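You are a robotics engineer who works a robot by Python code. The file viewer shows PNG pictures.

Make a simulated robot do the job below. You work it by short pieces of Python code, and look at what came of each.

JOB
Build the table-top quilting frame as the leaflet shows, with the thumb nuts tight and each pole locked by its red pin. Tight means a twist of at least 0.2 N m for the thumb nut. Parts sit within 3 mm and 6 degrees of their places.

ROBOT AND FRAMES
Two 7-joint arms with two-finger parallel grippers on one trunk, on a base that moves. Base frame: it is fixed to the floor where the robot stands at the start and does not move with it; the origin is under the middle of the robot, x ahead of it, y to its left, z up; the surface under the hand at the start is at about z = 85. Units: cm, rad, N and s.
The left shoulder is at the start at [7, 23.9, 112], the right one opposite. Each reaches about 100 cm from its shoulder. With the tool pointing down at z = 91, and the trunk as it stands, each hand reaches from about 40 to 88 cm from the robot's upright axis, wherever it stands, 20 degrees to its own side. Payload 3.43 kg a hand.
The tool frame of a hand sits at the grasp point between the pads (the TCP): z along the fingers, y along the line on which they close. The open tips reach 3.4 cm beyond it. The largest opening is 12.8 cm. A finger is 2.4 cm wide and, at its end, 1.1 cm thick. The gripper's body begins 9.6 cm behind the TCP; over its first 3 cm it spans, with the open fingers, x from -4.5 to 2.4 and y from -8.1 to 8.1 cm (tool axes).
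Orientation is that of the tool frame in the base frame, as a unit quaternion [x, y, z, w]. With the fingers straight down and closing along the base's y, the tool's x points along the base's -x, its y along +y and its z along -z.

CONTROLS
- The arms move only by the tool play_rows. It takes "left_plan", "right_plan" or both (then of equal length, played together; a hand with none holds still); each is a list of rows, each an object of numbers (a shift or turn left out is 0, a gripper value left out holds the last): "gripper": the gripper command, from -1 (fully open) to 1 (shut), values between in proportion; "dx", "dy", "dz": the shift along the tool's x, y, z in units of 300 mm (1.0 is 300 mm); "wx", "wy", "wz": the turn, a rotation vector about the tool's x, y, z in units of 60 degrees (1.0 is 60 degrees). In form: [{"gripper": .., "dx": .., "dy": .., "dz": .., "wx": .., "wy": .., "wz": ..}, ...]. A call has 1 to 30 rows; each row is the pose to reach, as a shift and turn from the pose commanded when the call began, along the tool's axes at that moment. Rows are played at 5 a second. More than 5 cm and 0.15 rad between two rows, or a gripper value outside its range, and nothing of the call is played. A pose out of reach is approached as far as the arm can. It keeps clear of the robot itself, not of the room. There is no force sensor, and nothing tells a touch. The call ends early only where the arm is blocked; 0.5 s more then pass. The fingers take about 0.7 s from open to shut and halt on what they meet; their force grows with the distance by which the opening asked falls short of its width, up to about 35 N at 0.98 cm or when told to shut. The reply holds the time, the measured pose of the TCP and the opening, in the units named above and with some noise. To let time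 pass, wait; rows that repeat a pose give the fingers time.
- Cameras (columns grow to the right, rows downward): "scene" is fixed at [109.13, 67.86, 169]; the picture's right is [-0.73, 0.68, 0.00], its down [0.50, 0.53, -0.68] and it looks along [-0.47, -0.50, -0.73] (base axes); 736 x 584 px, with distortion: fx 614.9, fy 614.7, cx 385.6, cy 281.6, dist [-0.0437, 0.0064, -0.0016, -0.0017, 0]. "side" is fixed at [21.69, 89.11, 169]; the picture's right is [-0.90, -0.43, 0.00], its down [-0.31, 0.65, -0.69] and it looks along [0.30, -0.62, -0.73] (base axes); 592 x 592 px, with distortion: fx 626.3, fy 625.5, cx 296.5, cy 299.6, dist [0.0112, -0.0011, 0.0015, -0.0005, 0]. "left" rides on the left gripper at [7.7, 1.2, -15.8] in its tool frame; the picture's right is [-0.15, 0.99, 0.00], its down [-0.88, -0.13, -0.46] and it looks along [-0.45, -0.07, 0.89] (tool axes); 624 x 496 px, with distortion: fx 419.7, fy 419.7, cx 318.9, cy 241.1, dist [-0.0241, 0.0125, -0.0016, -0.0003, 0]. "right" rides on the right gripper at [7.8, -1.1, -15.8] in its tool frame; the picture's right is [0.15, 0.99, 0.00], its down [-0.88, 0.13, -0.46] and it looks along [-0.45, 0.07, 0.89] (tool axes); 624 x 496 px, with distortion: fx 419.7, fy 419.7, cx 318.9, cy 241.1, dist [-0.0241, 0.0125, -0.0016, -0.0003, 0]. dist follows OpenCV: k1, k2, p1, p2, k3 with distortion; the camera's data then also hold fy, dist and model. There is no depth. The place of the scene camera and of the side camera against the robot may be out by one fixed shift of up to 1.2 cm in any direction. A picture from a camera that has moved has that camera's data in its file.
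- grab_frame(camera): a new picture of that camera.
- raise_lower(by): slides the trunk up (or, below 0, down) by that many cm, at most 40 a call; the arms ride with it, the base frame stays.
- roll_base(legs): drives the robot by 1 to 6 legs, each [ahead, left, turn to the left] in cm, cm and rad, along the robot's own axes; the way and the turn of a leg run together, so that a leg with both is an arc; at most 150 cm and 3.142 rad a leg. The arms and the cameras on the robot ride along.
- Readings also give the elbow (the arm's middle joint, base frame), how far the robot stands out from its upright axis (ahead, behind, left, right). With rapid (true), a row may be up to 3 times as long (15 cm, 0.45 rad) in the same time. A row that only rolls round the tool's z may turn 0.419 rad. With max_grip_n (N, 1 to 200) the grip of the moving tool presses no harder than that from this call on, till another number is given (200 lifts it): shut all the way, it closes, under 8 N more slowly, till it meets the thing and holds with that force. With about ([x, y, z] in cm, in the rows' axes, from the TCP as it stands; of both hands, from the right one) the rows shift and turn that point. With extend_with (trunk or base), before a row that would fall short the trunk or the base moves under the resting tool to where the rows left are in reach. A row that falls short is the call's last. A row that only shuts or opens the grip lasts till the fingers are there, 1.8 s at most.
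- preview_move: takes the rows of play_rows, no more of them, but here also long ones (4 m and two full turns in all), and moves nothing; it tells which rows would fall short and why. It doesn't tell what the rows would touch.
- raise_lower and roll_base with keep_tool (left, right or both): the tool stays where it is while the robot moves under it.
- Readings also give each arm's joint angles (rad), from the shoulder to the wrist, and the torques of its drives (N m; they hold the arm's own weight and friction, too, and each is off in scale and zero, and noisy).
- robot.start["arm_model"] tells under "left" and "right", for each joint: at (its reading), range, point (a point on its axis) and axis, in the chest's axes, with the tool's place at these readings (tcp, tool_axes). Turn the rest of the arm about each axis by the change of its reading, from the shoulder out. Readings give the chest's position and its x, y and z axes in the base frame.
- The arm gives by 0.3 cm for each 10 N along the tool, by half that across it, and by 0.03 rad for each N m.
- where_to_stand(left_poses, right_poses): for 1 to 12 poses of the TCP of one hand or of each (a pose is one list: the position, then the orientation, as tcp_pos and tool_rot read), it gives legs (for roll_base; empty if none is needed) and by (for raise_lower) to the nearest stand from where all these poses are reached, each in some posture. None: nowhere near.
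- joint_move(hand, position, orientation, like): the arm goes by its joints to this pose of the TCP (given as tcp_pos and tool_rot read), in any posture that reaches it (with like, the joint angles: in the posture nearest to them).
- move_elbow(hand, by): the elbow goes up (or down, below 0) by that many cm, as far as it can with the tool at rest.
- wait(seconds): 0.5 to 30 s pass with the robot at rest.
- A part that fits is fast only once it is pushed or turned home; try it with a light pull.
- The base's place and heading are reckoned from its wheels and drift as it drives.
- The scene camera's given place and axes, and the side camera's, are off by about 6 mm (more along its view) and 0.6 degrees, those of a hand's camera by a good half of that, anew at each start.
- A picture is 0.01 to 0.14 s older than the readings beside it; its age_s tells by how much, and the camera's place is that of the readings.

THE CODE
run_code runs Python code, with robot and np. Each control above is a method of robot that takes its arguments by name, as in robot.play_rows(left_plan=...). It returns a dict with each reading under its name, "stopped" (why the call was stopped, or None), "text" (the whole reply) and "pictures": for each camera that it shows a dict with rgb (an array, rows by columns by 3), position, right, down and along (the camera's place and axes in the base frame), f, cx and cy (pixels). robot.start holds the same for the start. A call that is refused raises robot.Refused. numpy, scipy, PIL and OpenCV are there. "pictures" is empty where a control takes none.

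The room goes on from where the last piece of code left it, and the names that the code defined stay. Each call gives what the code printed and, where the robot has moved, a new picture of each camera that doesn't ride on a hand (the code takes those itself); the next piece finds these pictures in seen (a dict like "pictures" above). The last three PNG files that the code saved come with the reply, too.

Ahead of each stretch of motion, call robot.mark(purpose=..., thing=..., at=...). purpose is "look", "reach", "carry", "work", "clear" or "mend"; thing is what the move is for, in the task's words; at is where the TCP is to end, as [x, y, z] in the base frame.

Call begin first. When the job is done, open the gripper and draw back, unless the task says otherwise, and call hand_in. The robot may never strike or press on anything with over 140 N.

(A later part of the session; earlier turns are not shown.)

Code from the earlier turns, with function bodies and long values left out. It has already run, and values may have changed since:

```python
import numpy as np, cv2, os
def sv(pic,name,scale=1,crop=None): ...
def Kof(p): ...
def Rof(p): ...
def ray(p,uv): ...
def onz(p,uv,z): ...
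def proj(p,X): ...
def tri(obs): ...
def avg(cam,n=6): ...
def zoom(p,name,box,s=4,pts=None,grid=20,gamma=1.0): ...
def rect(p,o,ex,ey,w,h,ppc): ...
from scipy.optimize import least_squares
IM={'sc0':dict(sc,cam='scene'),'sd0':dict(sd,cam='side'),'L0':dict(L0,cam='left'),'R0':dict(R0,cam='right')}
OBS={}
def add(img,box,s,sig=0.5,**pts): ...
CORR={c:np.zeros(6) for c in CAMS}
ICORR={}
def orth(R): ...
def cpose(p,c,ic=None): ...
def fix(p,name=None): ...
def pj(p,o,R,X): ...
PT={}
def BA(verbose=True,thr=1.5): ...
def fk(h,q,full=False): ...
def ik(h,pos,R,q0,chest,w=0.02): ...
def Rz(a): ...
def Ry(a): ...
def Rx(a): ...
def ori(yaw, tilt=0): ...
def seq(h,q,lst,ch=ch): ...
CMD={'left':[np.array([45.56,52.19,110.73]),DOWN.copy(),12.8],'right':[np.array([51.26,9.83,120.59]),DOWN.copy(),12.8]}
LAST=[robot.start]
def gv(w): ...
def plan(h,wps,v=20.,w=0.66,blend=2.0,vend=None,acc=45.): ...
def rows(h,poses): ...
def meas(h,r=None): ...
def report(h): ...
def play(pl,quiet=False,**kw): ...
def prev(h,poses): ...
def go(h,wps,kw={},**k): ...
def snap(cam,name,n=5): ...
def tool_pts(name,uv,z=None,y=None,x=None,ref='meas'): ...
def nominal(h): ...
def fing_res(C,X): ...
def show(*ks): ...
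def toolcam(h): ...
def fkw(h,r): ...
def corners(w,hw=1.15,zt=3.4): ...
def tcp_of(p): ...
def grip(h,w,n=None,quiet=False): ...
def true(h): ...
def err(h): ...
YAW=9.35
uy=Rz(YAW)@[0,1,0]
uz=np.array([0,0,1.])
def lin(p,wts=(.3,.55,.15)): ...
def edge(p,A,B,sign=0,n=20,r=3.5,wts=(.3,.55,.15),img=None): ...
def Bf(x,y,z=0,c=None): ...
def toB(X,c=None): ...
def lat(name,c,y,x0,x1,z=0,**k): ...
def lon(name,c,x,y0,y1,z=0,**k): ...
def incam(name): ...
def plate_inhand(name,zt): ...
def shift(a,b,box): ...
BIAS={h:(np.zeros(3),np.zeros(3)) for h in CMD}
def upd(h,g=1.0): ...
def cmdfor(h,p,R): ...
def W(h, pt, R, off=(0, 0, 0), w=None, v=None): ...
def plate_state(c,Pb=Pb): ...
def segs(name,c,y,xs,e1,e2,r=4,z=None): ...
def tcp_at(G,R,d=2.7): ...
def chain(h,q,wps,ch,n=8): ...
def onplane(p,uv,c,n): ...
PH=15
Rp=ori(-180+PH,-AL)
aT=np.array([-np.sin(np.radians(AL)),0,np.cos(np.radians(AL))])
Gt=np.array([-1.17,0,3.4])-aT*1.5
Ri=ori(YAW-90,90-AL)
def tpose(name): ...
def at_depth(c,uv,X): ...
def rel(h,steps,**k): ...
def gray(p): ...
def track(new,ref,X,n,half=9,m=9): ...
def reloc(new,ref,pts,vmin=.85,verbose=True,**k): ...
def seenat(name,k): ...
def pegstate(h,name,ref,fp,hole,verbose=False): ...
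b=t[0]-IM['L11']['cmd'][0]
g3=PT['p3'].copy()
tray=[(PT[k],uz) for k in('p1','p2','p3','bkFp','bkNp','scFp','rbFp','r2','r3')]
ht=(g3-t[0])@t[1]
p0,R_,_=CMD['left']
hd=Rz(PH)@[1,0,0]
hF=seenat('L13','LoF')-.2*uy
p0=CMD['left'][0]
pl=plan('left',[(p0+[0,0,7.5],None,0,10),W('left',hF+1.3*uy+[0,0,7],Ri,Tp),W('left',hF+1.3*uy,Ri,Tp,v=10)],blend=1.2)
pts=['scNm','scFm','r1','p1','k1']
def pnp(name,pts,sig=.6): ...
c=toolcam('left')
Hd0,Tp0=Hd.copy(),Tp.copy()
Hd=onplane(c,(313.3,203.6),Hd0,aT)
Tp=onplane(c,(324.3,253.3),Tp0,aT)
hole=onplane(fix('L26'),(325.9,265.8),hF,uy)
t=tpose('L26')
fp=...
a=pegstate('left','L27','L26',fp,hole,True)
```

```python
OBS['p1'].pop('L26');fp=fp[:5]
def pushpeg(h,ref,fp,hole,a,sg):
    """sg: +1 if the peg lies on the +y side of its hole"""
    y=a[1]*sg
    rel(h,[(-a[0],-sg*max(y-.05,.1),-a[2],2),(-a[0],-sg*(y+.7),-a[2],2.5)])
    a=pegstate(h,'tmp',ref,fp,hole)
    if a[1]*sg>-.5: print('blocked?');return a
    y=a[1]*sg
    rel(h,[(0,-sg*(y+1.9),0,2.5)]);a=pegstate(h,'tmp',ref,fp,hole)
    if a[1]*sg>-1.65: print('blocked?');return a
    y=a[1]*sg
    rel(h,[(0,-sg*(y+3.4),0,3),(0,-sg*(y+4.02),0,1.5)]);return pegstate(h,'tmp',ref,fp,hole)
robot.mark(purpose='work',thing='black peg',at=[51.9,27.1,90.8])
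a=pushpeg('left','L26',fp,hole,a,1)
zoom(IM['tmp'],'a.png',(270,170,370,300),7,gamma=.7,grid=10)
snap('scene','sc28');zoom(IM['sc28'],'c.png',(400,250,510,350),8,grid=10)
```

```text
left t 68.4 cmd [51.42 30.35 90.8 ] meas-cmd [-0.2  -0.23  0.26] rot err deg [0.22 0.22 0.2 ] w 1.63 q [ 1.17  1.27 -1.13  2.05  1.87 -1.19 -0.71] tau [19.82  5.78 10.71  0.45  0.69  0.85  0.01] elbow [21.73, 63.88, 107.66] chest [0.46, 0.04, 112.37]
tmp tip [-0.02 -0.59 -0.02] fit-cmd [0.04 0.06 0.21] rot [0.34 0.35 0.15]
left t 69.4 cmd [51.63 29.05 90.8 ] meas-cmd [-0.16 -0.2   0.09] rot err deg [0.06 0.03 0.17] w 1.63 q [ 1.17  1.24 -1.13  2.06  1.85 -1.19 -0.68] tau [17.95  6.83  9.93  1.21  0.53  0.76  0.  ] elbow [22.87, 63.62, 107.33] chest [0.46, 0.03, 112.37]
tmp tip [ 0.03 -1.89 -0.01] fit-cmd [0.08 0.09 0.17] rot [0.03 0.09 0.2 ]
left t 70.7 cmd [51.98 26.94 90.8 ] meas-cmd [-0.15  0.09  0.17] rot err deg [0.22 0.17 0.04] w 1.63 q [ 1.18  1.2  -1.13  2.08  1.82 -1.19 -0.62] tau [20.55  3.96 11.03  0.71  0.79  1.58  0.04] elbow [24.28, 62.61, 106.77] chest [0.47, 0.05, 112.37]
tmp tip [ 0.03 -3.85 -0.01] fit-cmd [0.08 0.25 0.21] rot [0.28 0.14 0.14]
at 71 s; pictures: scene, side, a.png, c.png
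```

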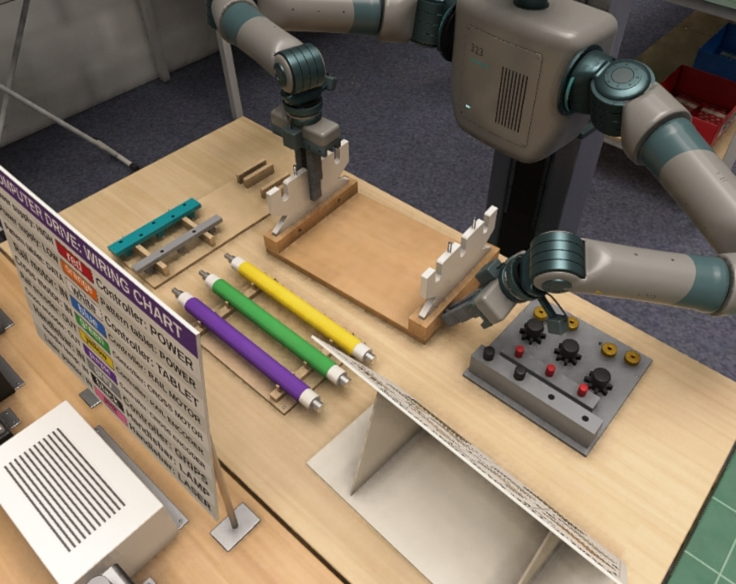

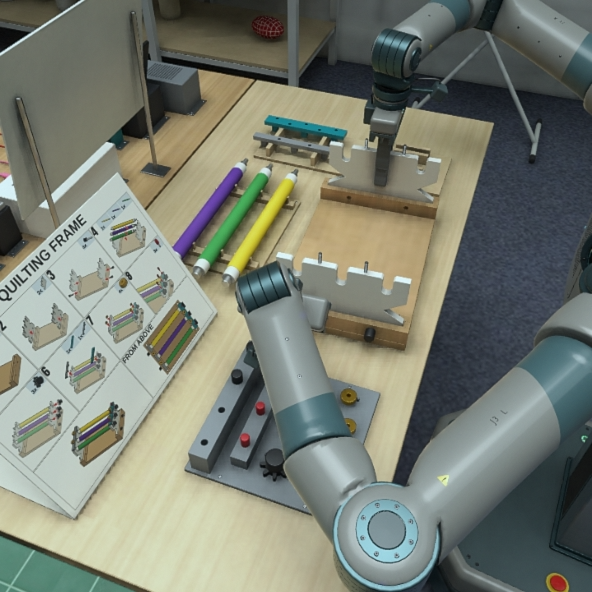

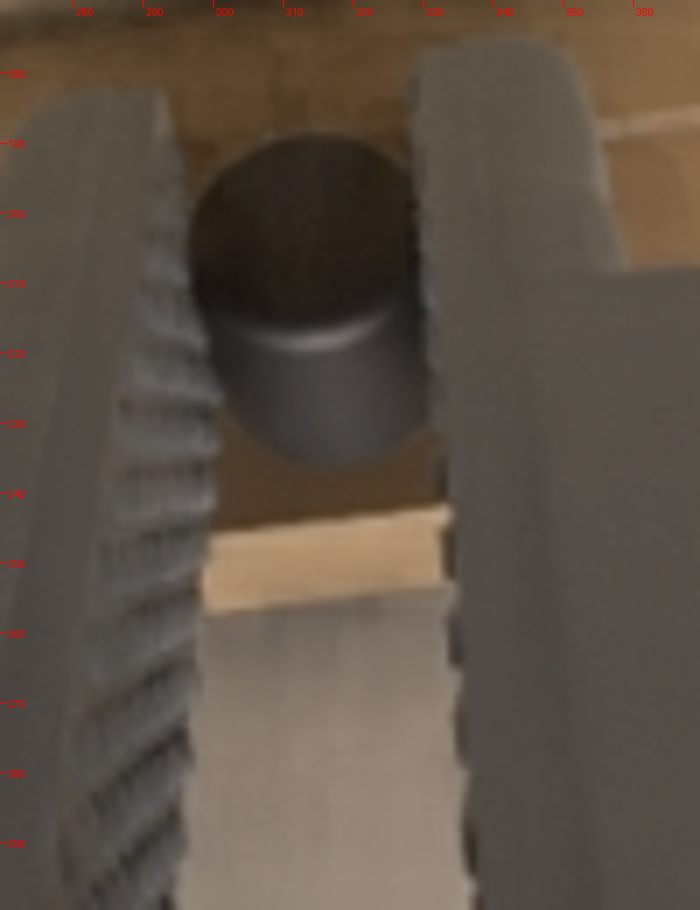

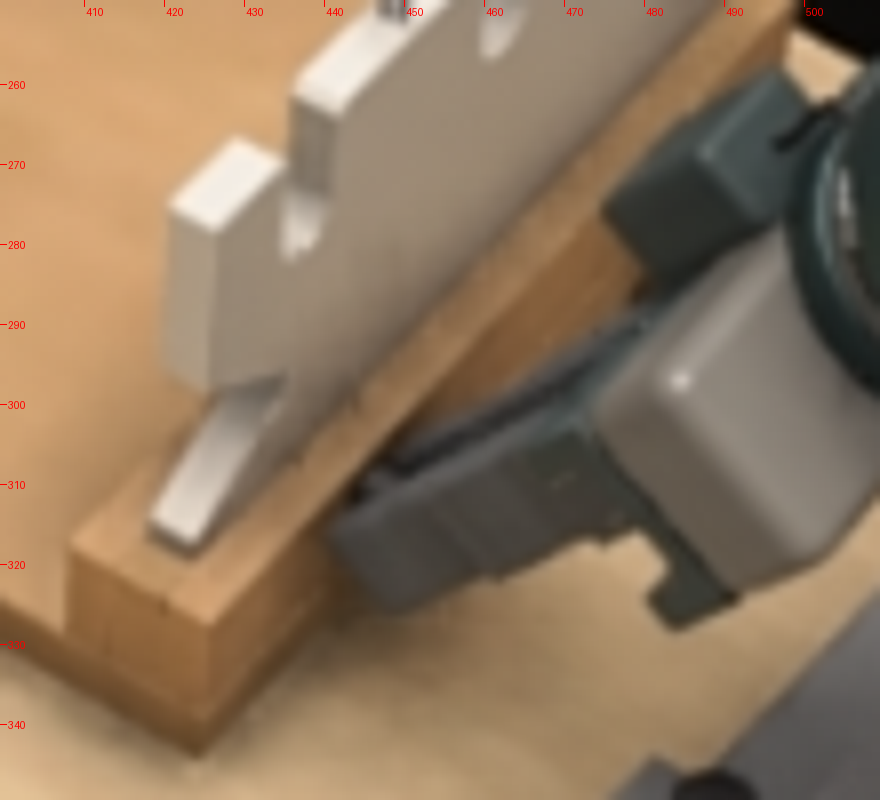

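```python
qR=np.array(LAST[0]['right_joint angles'])
for by in(17,22):
  for dz in(0,8):
    print('--- base y',by,'trunk',dz);ch=np.array([.4,by+.1,112.2+dz])
    RpR=ori(-175,-55);RiR=ori(YAW+90,35)
    q=chain('right',qR,[('s',(52,-12+by,108),ori(9)),('m',(51,by,110),ori(-85,-20)),('hov',(50,10+by,110),ori(-170,-50)),('p2',tcp_at((55.1,41.8,91.7),RpR),RpR),('up',tcp_at((55.1,41.8,110),RpR),RpR),('over',(52,-15,110),RiR),('preN',tcp_at((47.7,-22.5,88.5),RiR),RiR),('preF',tcp_at((59.6,-20.5,88.5),RiR),RiR),('pole',(82,4,91),ori(-84)),('k3',(44.3,50.4,90),ori(-84,0)),('m',(50,-20,112),ori(-81,-50)),('kN',(46,-20,97.5),ori(-80.7,-90)),('kF',(61,-18,97.5),ori(-80.7,-90)),('teal',(78,-32,90.5),ori(6,10))],ch,n=5)
r=prev('right',plan('right',[((52,-12,108),ori(9))]));print(r)
```

```text
--- base y 17 trunk 0
s        worst 0.00 [ 2.1   0.55 -1.74  1.9  -1.11  1.55 -1.99] elbow [ 40. -27. 131.] wrist [ 52.   5. 132.]
m        worst 0.00 [ 2.12  0.46 -1.75  1.86 -0.96  1.18 -0.34] elbow [ 41. -23. 133.] wrist [ 52.   9. 132.]
hov      worst 0.00 [ 2.21  0.05 -1.71  2.18 -1.92  1.47  2.03] elbow [ 42.  -6. 137.] wrist [ 32.  24. 125.]
p2       worst 0.00 [ 1.78 -0.36 -1.87  1.76 -2.29  1.64  2.12] elbow [ 45.  11. 119.] wrist [ 34.  40. 107.]
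up       worst 0.00 [ 2.17 -0.29 -1.69  1.71 -1.94  1.54  1.96] elbow [ 40.   8. 135.] wrist [ 34.  40. 125.]
over     worst 0.00 [ 1.99  1.14 -1.67  1.75 -0.81  1.53  2.09] elbow [ 26. -45. 120.] wrist [ 54. -28. 129.]
preN     worst 0.00 [ 1.61  1.38 -1.67  1.82 -0.98  1.36  1.76] elbow [ 18. -49. 112.] wrist [ 50. -37. 110.]
preF     worst 0.00 [ 1.55  1.1  -1.61  1.45 -0.97  1.43  1.7 ] elbow [ 29. -44. 112.] wrist [ 62. -35. 110.]
pole     worst 0.00 [ 1.65  0.06 -1.8   0.49 -1.34  1.54 -1.26] elbow [ 50.  -7. 115.] wrist [ 82.   4. 115.]
k3       worst 3.10 [ 1.6  -0.4  -1.57  1.29 -1.54  1.51  0.01] elbow [ 45.  13. 113.] wrist [ 44.  46. 114.]
m        worst 0.00 [ 1.64  1.26 -1.25  1.65 -0.68  1.64 -1.12] elbow [ 23. -47. 114.] wrist [ 53. -38. 127.]
kN       worst 0.00 [ 1.1   1.37 -1.4   1.62 -0.09  1.48 -1.85] elbow [ 18. -48. 107.] wrist [ 50. -43.  98.]
kF       worst 0.00 [ 1.2   0.99 -1.34  1.1  -0.16  1.64 -1.73] elbow [ 32. -41. 103.] wrist [ 65. -41.  98.]
teal     worst 1.34 [ 1.62  0.8  -1.63  1.01 -1.57  1.38 -3.  ] elbow [ 39. -35. 114.] wrist [ 73. -31. 114.]
--- base y 17 trunk 8
s        worst 0.00 [ 1.95  0.57 -1.74  1.98 -1.26  1.48 -1.92] elbow [ 42. -27. 134.] wrist [ 52.   5. 132.]
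m        worst 0.00 [ 1.95  0.48 -1.73  1.95 -1.16  1.13 -0.25] elbow [ 44. -24. 134.] wrist [ 52.   9. 132.]
hov      worst 0.00 [ 2.    0.01 -1.77  2.24 -2.11  1.58  2.13] elbow [ 46.  -4. 138.] wrist [ 32.  24. 125.]
p2       worst 0.00 [ 1.57 -0.36 -1.94  1.71 -2.48  1.68  2.11] elbow [ 46.  11. 119.] wrist [ 34.  40. 107.]
up       worst 0.00 [ 1.99 -0.32 -1.75  1.76 -2.11  1.61  2.05] elbow [ 43.   9. 136.] wrist [ 34.  40. 125.]
over     worst 0.00 [ 1.79  1.19 -1.61  1.82 -0.91  1.43  2.05] elbow [ 26. -46. 124.] wrist [ 54. -28. 129.]
preN     worst 0.00 [ 1.38  1.36 -1.62  1.78 -1.04  1.24  1.67] elbow [ 19. -48. 118.] wrist [ 50. -37. 110.]
preF     worst 0.00 [ 1.36  1.08 -1.54  1.41 -1.03  1.34  1.62] elbow [ 30. -43. 116.] wrist [ 62. -35. 110.]
pole     worst 0.00 [ 1.53  0.05 -1.75  0.46 -1.43  1.46 -1.27] elbow [ 50.  -6. 118.] wrist [ 82.   4. 115.]
k3       worst 3.08 [ 1.39 -0.4  -1.57  1.27 -1.76  1.53 -0.  ] elbow [ 45.  13. 113.] wrist [ 44.  46. 114.]
m        worst 0.00 [ 1.42  1.3  -1.19  1.71 -0.74  1.55 -1.23] elbow [ 21. -48. 119.] wrist [ 53. -38. 127.]
kN       worst 0.00 [ 0.88  1.29 -1.3   1.51 -0.14  1.5  -1.97] elbow [ 19. -47. 111.] wrist [ 50. -43.  98.]
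kF       worst 0.00 [ 1.07  0.92 -1.3   0.97 -0.21  1.69 -1.85] elbow [ 33. -39. 107.] wrist [ 65. -41.  98.]
teal     worst 1.38 [ 1.52  0.79 -1.68  1.   -1.57  1.25 -3.  ] elbow [ 40. -35. 118.] wrist [ 73. -31. 114.]
--- base y 22 trunk 0
s        worst 0.00 [ 2.1   0.55 -1.74  1.9  -1.11  1.55 -1.99] elbow [ 40. -22. 131.] wrist [ 52.  10. 132.]
m        worst 0.00 [ 2.12  0.46 -1.75  1.86 -0.96  1.18 -0.34] elbow [ 41. -18. 133.] wrist [ 52.  14. 132.]
hov      worst 0.00 [ 2.21  0.05 -1.71  2.18 -1.92  1.47  2.03] elbow [ 42.  -1. 137.] wrist [ 32.  29. 125.]
p2       worst 0.00 [ 1.83 -0.27 -1.92  1.91 -2.28  1.63  2.21] elbow [ 46.  12. 122.] wrist [ 34.  40. 107.]
up       worst 0.00 [ 2.2  -0.18 -1.72  1.86 -1.94  1.52  2.02] elbow [ 41.   9. 136.] wrist [ 34.  40. 125.]
over     worst 0.00 [ 2.01  1.19 -1.7   1.67 -0.81  1.61  1.99] elbow [ 24. -41. 120.] wrist [ 54. -28. 129.]
preN     worst 0.00 [ 1.63  1.41 -1.7   1.7  -0.96  1.44  1.64] elbow [ 17. -44. 112.] wrist [ 50. -37. 110.]
preF     worst 0.00 [ 1.57  1.12 -1.64  1.34 -0.94  1.49  1.58] elbow [ 29. -39. 112.] wrist [ 62. -35. 110.]
pole     worst 0.00 [ 1.66  0.16 -1.81  0.57 -1.33  1.53 -1.28] elbow [ 50.  -6. 115.] wrist [ 82.   4. 115.]
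k3       worst 0.00 [ 1.71 -0.38 -1.69  1.33 -1.4   1.44  0.02] elbow [ 45.  17. 117.] wrist [ 44.  50. 114.]
m        worst 0.00 [ 1.73  1.29 -1.37  1.53 -0.66  1.73 -1.24] elbow [ 22. -42. 115.] wrist [ 53. -38. 127.]
kN       worst 0.00 [ 1.19  1.38 -1.51  1.48 -0.06  1.62 -1.89] elbow [ 18. -44. 108.] wrist [ 50. -43.  98.]
kF       worst 0.00 [ 1.25  0.99 -1.42  0.93 -0.12  1.79 -1.77] elbow [ 32. -36. 104.] wrist [ 65. -41.  98.]
teal     worst 3.48 [ 1.64  0.85 -1.69  1.03 -1.57  1.34 -3.  ] elbow [ 38. -32. 114.] wrist [ 71. -30. 113.]
--- base y 22 trunk 8
s        worst 0.00 [ 1.95  0.57 -1.74  1.98 -1.26  1.48 -1.92] elbow [ 42. -22. 134.] wrist [ 52.  10. 132.]
m        worst 0.00 [ 1.95  0.48 -1.73  1.95 -1.16  1.13 -0.25] elbow [ 44. -19. 134.] wrist [ 52.  14. 132.]
hov      worst 0.00 [ 2.    0.01 -1.77  2.24 -2.11  1.58  2.13] elbow [ 46.   1. 138.] wrist [ 32.  29. 125.]
p2       worst 0.00 [ 1.62 -0.28 -1.99  1.86 -2.46  1.68  2.2 ] elbow [ 47.  13. 121.] wrist [ 34.  40. 107.]
up       worst 0.00 [ 2.03 -0.22 -1.79  1.91 -2.09  1.59  2.12] elbow [ 44.  10. 138.] wrist [ 34.  40. 125.]
over     worst 0.00 [ 1.81  1.24 -1.64  1.74 -0.89  1.5   1.94] elbow [ 24. -42. 124.] wrist [ 54. -28. 129.]
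preN     worst 0.00 [ 1.4   1.39 -1.64  1.67 -1.    1.31  1.54] elbow [ 18. -44. 118.] wrist [ 50. -37. 110.]
preF     worst 0.00 [ 1.38  1.1  -1.56  1.3  -0.99  1.41  1.5 ] elbow [ 29. -39. 116.] wrist [ 62. -35. 110.]
pole     worst 0.00 [ 1.54  0.16 -1.76  0.55 -1.42  1.45 -1.29] elbow [ 50.  -6. 118.] wrist [ 82.   4. 115.]
k3       worst 0.00 [ 1.51 -0.38 -1.7   1.32 -1.59  1.45  0.03] elbow [ 46.  17. 118.] wrist [ 44.  50. 114.]
m        worst 0.00 [ 1.52  1.33 -1.31  1.59 -0.71  1.63 -1.35] elbow [ 20. -43. 120.] wrist [ 53. -38. 127.]
kN       worst 0.00 [ 0.98  1.3  -1.43  1.37 -0.11  1.64 -2.02] elbow [ 19. -42. 112.] wrist [ 50. -43.  98.]
kF       worst 0.00 [ 1.13  0.9  -1.4   0.77 -0.16  1.86 -1.9 ] elbow [ 34. -34. 108.] wrist [ 65. -41.  98.]
teal     worst 3.45 [ 1.54  0.84 -1.73  1.01 -1.57  1.2  -3.  ] elbow [ 38. -32. 119.] wrist [ 71. -30. 114.]
6 rows; every row is in reach
{'stopped': None, 'text': 'every row is in reach', 'every row is in reach': '', 'pictures': {}}
at 71 s; pictures: scene, side
```

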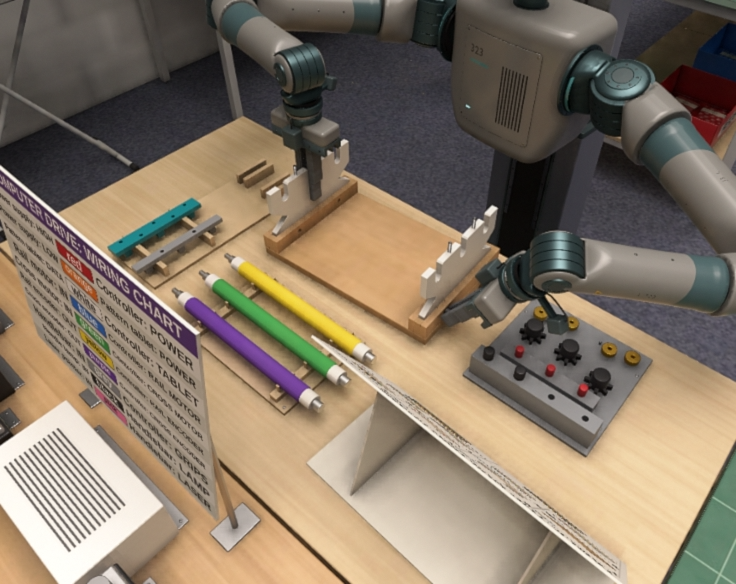

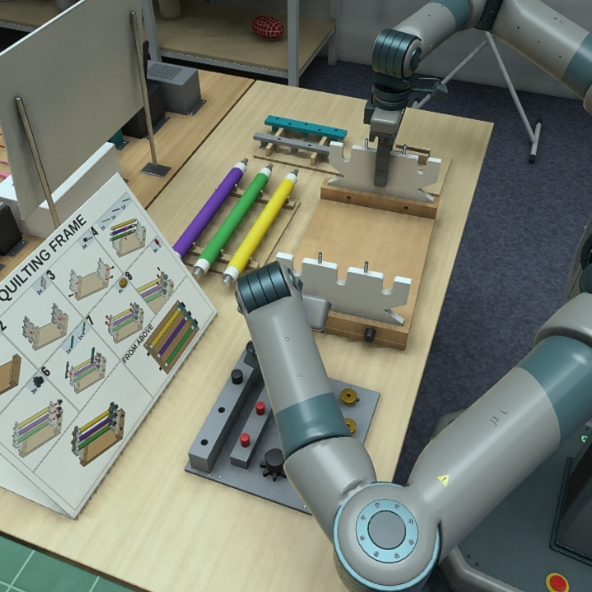

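```python
robot.mark(purpose='clear',thing='black peg',at=[40,50,108])
play({'left':[(CMD['left'][0]+.08*uy,CMD['left'][1],3.2)],'right':[(CMD['right'][0],CMD['right'][1],3.6)]},quiet=True)
pL=CMD['left'][0];pR=CMD['right'][0]
plL=plan('left',[(pL+2.2*uy+[0,0,6],None,3.2),((46,40,104),ori(-75,10)),((40,50,108),ori(-60,0),4.5)],blend=2)
plR=plan('right',[(pR+[0,0,12.5],None,3.6),((51,-2,111),ori(-85,-18)),((50,9,110),ori(-172,-50))],blend=2)
prev('left',plL);prev('right',plR)
play({'left':plL,'right':plR})
print(LAST[0]['stands out'])
snap('scene','sc29');snap('side','sd29');snap('right','R29');sv(IM['R29'],'a.png',2)
```

```text
11 rows; every row is in reach
31 rows; right hand would fall short: row 30 (row 30: joint 6, 7 at its end (1 is at the shoulder); short by 0.0 cm and 1.553 rad; another posture of the arm reaches the last pose; with extend_with the robot looks for a place from which the rows are in reach)
left t 79.0 cmd [ 40.  50. 108.] meas-cmd [-0.34 -0.22  0.22] rot err deg [-0.04  0.16 -0.26] w 4.51 q [ 2.02  1.45 -1.47  2.06  1.9  -2.02 -0.36] tau [11.65 -9.36  8.04 -3.47 -0.01 -0.1  -0.07] elbow [14.71, 66.09, 116.34] chest [0.41, 0.31, 112.35]
right t 79.0 cmd [ 50.   9. 110.] meas-cmd [-0.18 -0.22 -0.06] rot err deg [0.01 0.06 0.11] w 3.58 q [ 2.34  0.04 -1.82  2.22 -1.87  1.34  2.12] tau [19.11  5.92  6.57 -6.3  -0.9   0.25 -0.02] elbow [37.95, -22.9, 142.09] chest [0.41, 0.31, 112.35]
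[53.6, 29.9, 73.7, 30.7]
at 79 s; pictures: scene, side, a.png
```

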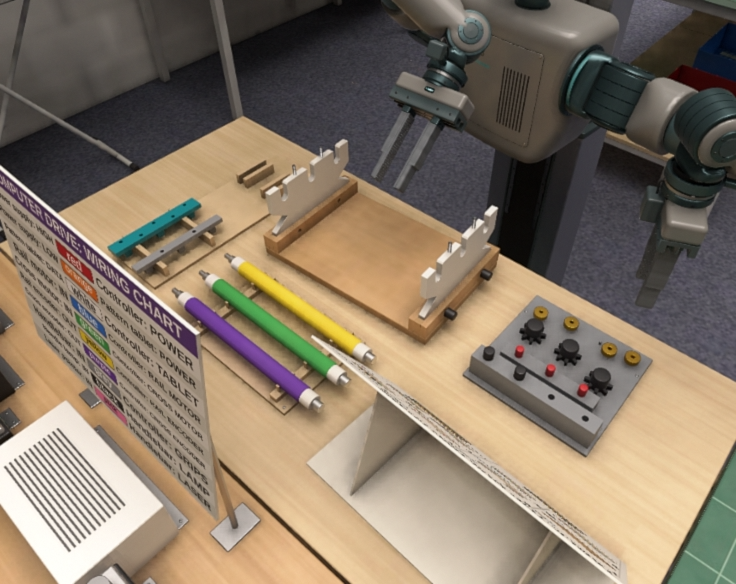

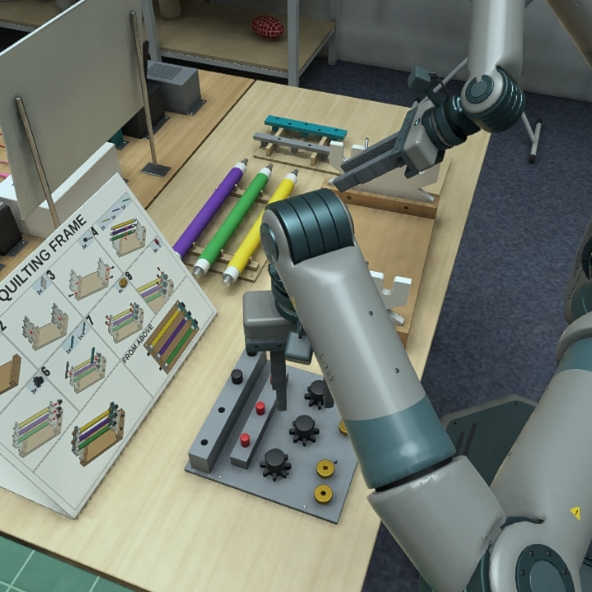

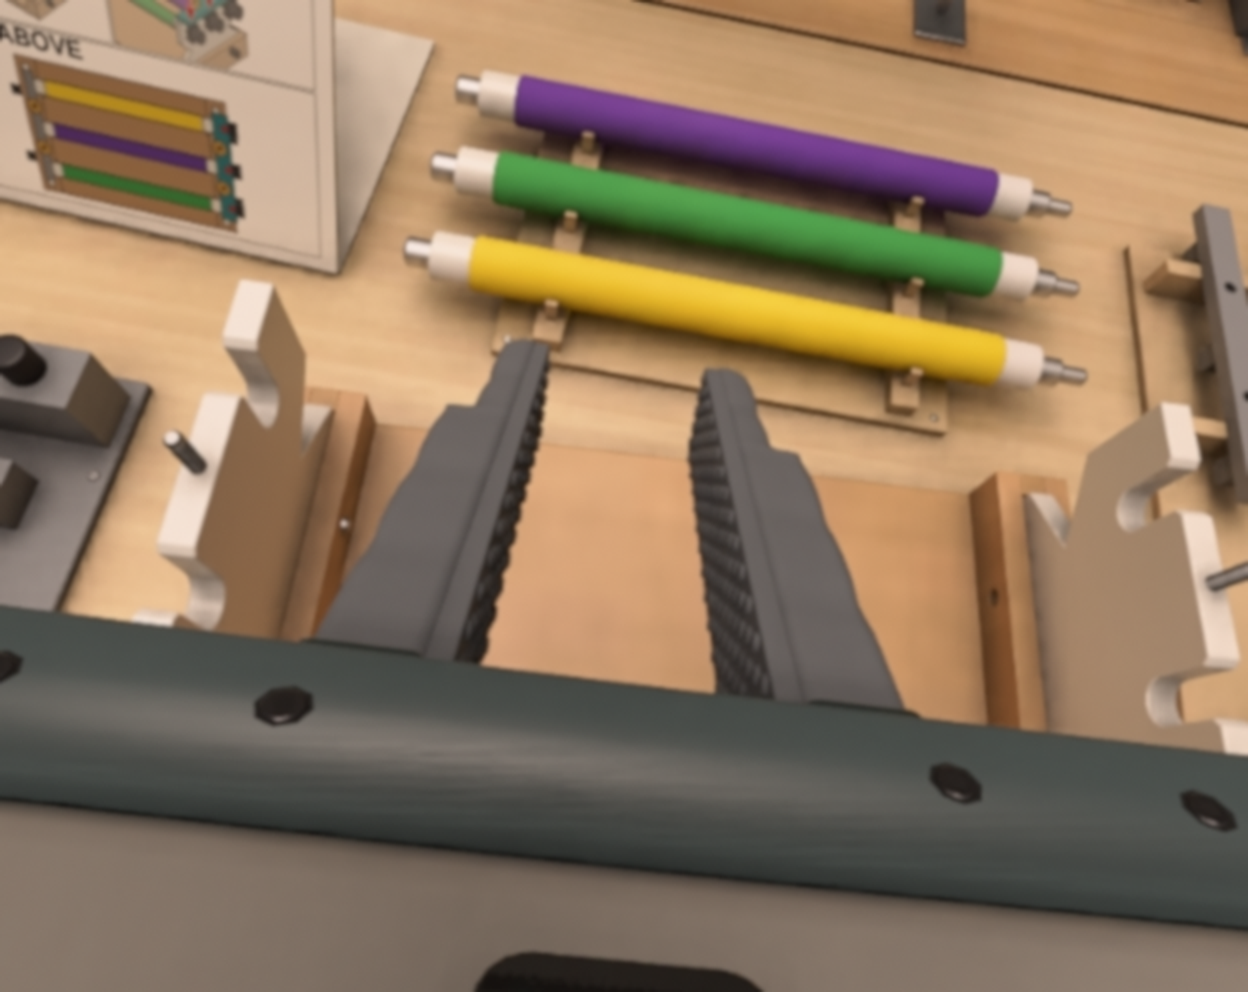

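```python
R29=IM['R29']
zoom(R29,'a.png',(440,70,624,230),6.5)
zoom(R29,'b.png',(190,25,320,185),6.5)
zoom(R29,'c.png',(0,130,200,330),5.5)
```

```text
at 79 s; pictures: a.png, b.png, c.png
```

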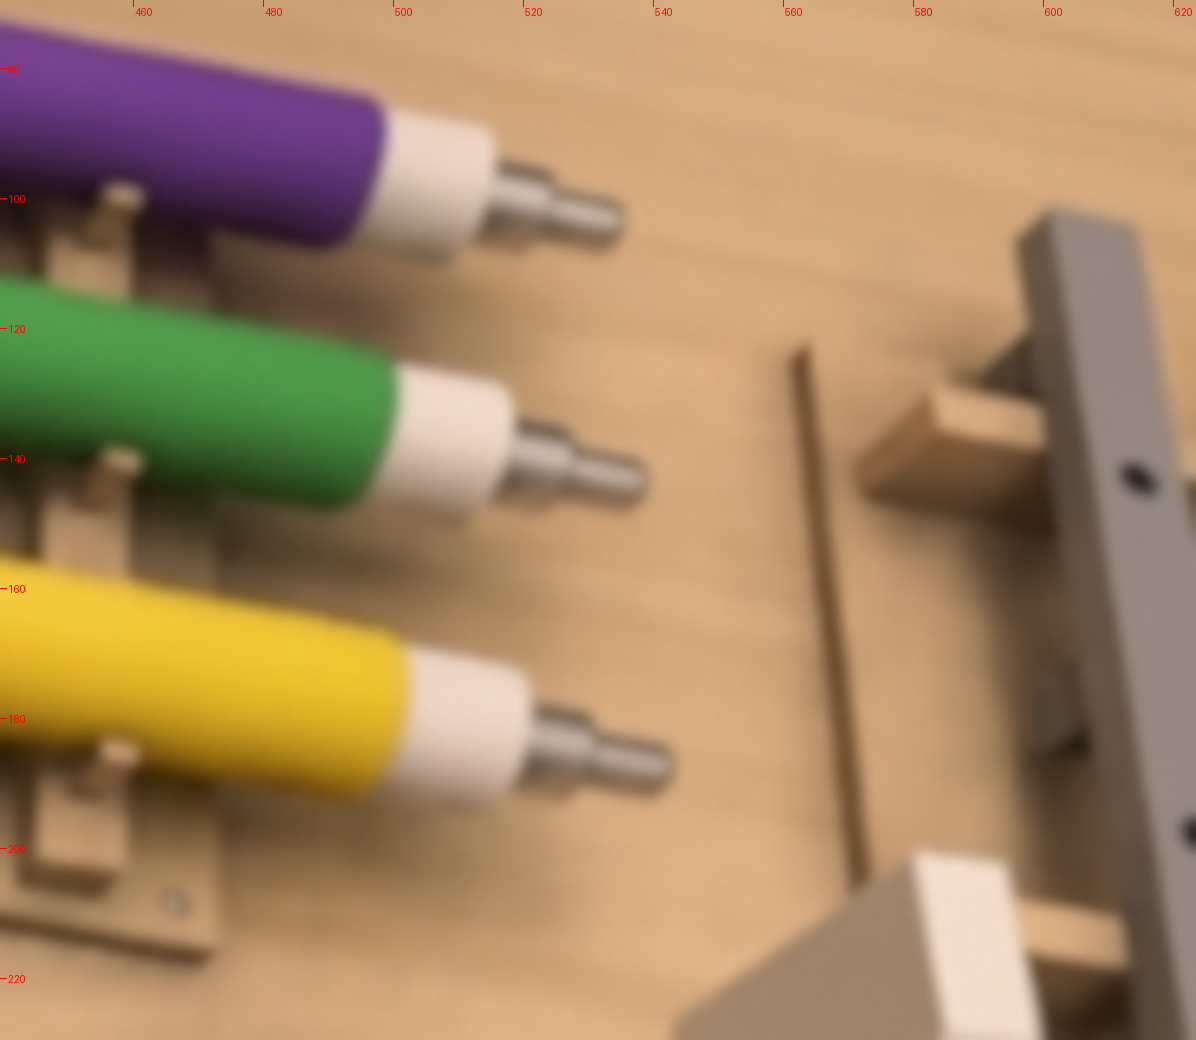

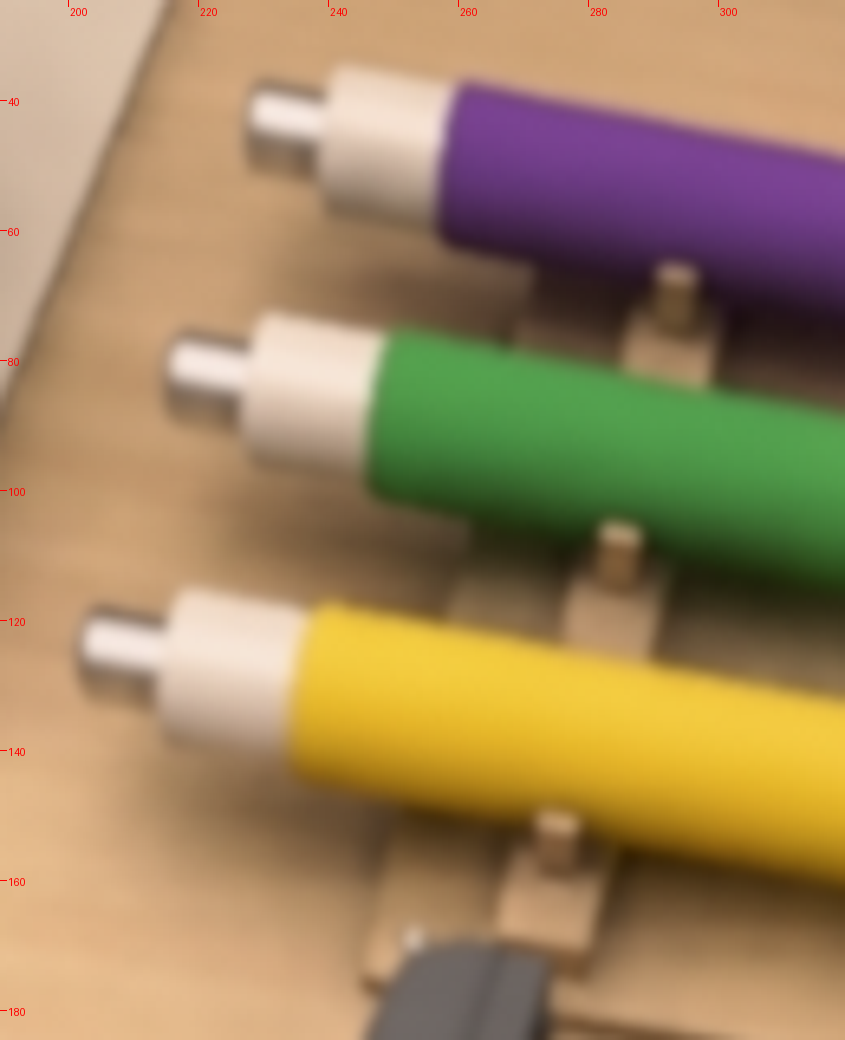

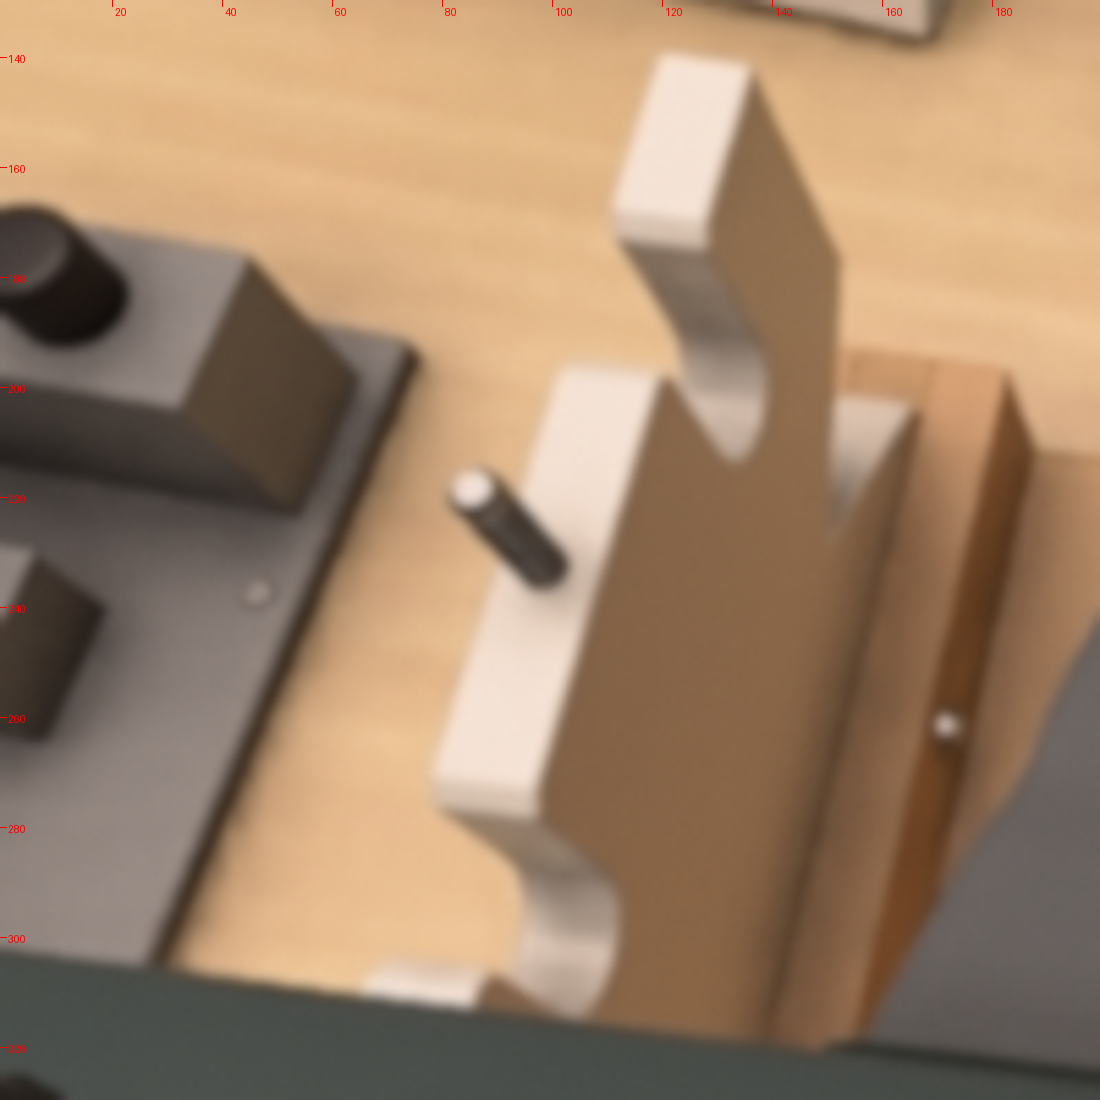

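```python
add('R29',(440,70),6.5,prNm=(175,903),g1=(1138,478),rkF=(805,350));add('R29',(440,70),6.5,yT=(664,767),gT=(639,482),pT=(615,227),sig=.8)
add('R29',(190,25),6.5,prNp=(414,938));add('R29',(190,25),6.5,yE=(84,655),gE=(170,379),pE=(251,128),sig=.8)
add('R29',(0,130),5.5,scFm=(255,593),bkFm=(247,258),bkNm=(180,408),rbFm=(35,550),trFm=(407,345))
add('R1',(130,150),4.8,prNm=(1125,743));add('R1',(130,150),4.8,yT=(835,858),sig=.8)
add('R0',(300,0),3.5,prNp=(183,791));add('R0',(0,0),3.5,gT=(405,987),pT=(422,1108),sig=.8)
add('sc0',(160,235),5,yT=(332,102),gT=(205,187),pT=(70,274),sig=.8);add('sc0',(400,230),4.5,trFm=(283,650))
add('sd10',(180,235),5,prNp=(360,206))
for k in('scNm','scFm','r1','k1'):OBS[k].pop('L26',None)
BA(thr=1.5)
show('yE','gE','pE','yT','gT','pT','prNm','prNp','p1','p2','k1','k2','k3','t1','t2','t3','t4','t5','g1','g2')
for c_ in 'ygp':
    d=PT[c_+'E']-PT[c_+'T'];print(c_,np.linalg.norm(d),np.degrees(np.arctan2(-d[0],d[1])))
t=tpose('R29');print('fit-cmd',t[0]-CMD['right'][0])
odo0=np.array(LAST[0]['robot x, y, heading'])
robot.mark(purpose='reach',thing='black peg',at=[50,31,110])
r=robot.roll_base(legs=[[0,22,0]]);print(r['text']);LAST[0]=r
```

```text
scene [ 0.97 -0.24  0.43] [0.68 0.12 0.28] +- [0.22 0.23 0.12] [0.12 0.11 0.07]
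side [-0.42  0.46 -0.41] [-0.04 -0.02 -0.18] +- [0.21 0.17 0.15] [0.09 0.11 0.09]
left [ 0.07  0.14 -0.1 ] [0.07 0.3  0.07] +- [0.05 0.05 0.04] [0.13 0.11 0.08]
right [0.36 0.29 0.25] [ 0.21  0.15 -0.22] +- [0.04 0.04 0.04] [0.08 0.07 0.07]
sc0 rms 0.38 [('yE', [2.3, -0.1])] 
sd0 rms 0.22 [] 
L0 rms 0.25 [] (array([ 0.02,  0.04, -0.03]), array([0.01, 0.02, 0.01]))
R0 rms 0.34 [] (array([ 0.03,  0.04, -0.01]), array([-0.02, -0.  ,  0.01]))
R1 rms 0.16 [] (array([ 0.05, -0.04,  0.01]), array([0.  , 0.01, 0.01]))
R2 rms 0.14 [] (array([-0.04,  0.02, -0.02]), array([ 0.  ,  0.01, -0.02]))
R4 rms 0.15 [] (array([0.  , 0.03, 0.03]), array([-0.01, -0.01,  0.  ]))
R5 rms 0.57 [] (array([ 0.04,  0.02, -0.11]), array([-0.  ,  0.03,  0.03]))
sc7 rms 0.03 [] 
L10 rms 0.20 [] (array([ 0.01,  0.03, -0.03]), array([-0.01,  0.  , -0.  ]))
sd10 rms 0.48 [('gE', [-1.0, 1.5])] 
L11 rms 0.23 [] (array([0.15, 0.11, 0.02]), array([-0.02,  0.04, -0.  ]))
L13 rms 0.44 [] (array([ 0.07, -0.12, -0.05]), array([0.02, 0.01, 0.02]))
R29 rms 0.63 [('gE', [1.1, -1.8])] (array([0.04, 0.  , 0.02]), array([ 0.02, -0.  , -0.01]))
yE [68.48 22.91 88.59]
gE [74.45 23.46 88.61]
pE [80.49 24.08 88.51]
yT [ 72.29 -14.48  88.42]
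gT [ 78.28 -13.82  88.38]
pT [ 84.2 -13.4  88.3]
prNm [68.87 -7.4  85.61]
prNp [66.49 16.87 85.66]
p1 [55.68 36.06 91.69]
p2 [55.08 41.82 91.73]
k1 [43.57 36.58 88.46]
k2 [42.92 43.4  88.58]
k3 [44.24 50.36 88.64]
t1 [ 85.51 -31.    89.06]
t2 [ 81.64 -30.06  89.06]
t3 [ 78.03 -31.75  89.  ]
t4 [ 74.16 -30.88  88.96]
t5 [ 70.53 -32.49  88.99]
g1 [ 80.95 -23.08  89.04]
g2 [ 73.47 -23.87  88.97]
y 37.58633011512254 5.8212257795920515
g 37.47770697446006 5.870319646244345
p 37.66597468607937 5.647620592411529
fit-cmd [-0.08 -0.32  0.03]
time_s: 81.5
left_tcp_pos: [39.43, 72.11, 108.11]
left_tool_rot: [0.499, 0.867, -0.001, -0.001]
left_width: 4.51
left_joint angles: [2.019, 1.45, -1.468, 2.058, 1.897, -2.023, -0.367]
left_joint torques: [11.9, -8.78, 8.45, -2.39, -0.16, -0.11, -0.1]
left_elbow: [13.95, 87.91, 116.45]
right_tcp_pos: [49.93, 31.01, 109.98]
right_tool_rot: [0.904, 0.067, 0.42, -0.032]
right_width: 3.58
right_joint angles: [2.344, 0.045, -1.824, 2.217, -1.871, 1.337, 2.124]
right_joint torques: [18.42, 6.1, 6.55, -6.48, -0.8, 0.16, -0.09]
right_elbow: [38.4, -0.68, 141.8]
trunk travel left (down, up): [-60.5, 33.5]
robot x, y, heading: [-0.17, 22.21, 0.009]
stands out: [53.6, 29.9, 73.6, 30.7]
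chest position: [0.27, 22.05, 112.53]
chest axes: [[1.0, 0.0061, -0.0028], [-0.0062, 1.0, -0.0018], [0.0028, 0.0018, 1.0]]
at 81 s; pictures: scene, side
```

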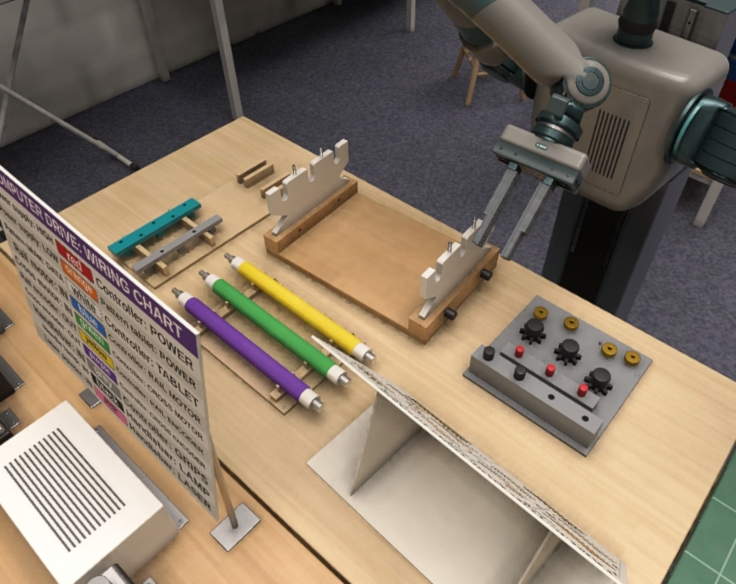

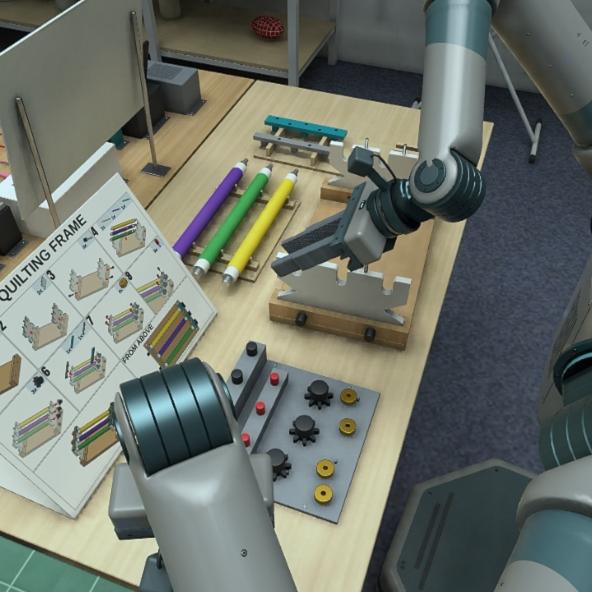

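```python
odo1=np.array(LAST[0]['robot x, y, heading'])
Rr=Rz(np.degrees(.0065))
for h in CMD:
    CMD[h][0]=Rr@(CMD[h][0]-[odo0[0],odo0[1],0])+[odo1[0],odo1[1],0];CMD[h][1]=Rr@CMD[h][1];report(h);err(h)
snap('right','R30');ks=['p1','p2','r1','r2','r3','bkNm','bkFm','bkNp','bkFp','trFm','scFm','prNp','yE','gE','pE','rbFm','rbFp','scFp']
zoom(IM['R30'],'a.png',(0,0,624,360),2,pts=proj(fix('R30'),[PT[k] for k in ks]),grid=50)
snap('left','L30');zoom(IM['L30'],'b.png',(0,0,624,360),2,pts=proj(fix('L30'),[PT[k] for k in ks+['n1','n2','n3','n4','k1','k2','k3','trNp','trFp','scNp']]),grid=50)
```

```text
left t 81.5 cmd [ 39.37  72.16 108.  ] meas-cmd [ 0.06 -0.05  0.11] rot err deg [-0.04  0.16 -0.22] w 4.51 q [ 2.02  1.45 -1.47  2.06  1.9  -2.02 -0.37] tau [11.9  -8.78  8.45 -2.39 -0.16 -0.11 -0.1 ] elbow [13.95, 87.91, 116.45] chest [0.27, 22.05, 112.53]
left true-cmd [ 0.14 -0.07  0.18] [ 0.05  0.18 -0.16]
right t 81.5 cmd [ 49.63  31.22 110.  ] meas-cmd [ 0.3  -0.21 -0.02] rot err deg [0.07 0.17 0.15] w 3.58 q [ 2.34  0.04 -1.82  2.22 -1.87  1.34  2.12] tau [18.42  6.1   6.55 -6.48 -0.8   0.16 -0.09] elbow [38.4, -0.68, 141.8] chest [0.27, 22.05, 112.53]
right true-cmd [ 0.22 -0.3   0.12] [-0.04  0.06  0.15]
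at 81 s; pictures: a.png, b.png
```

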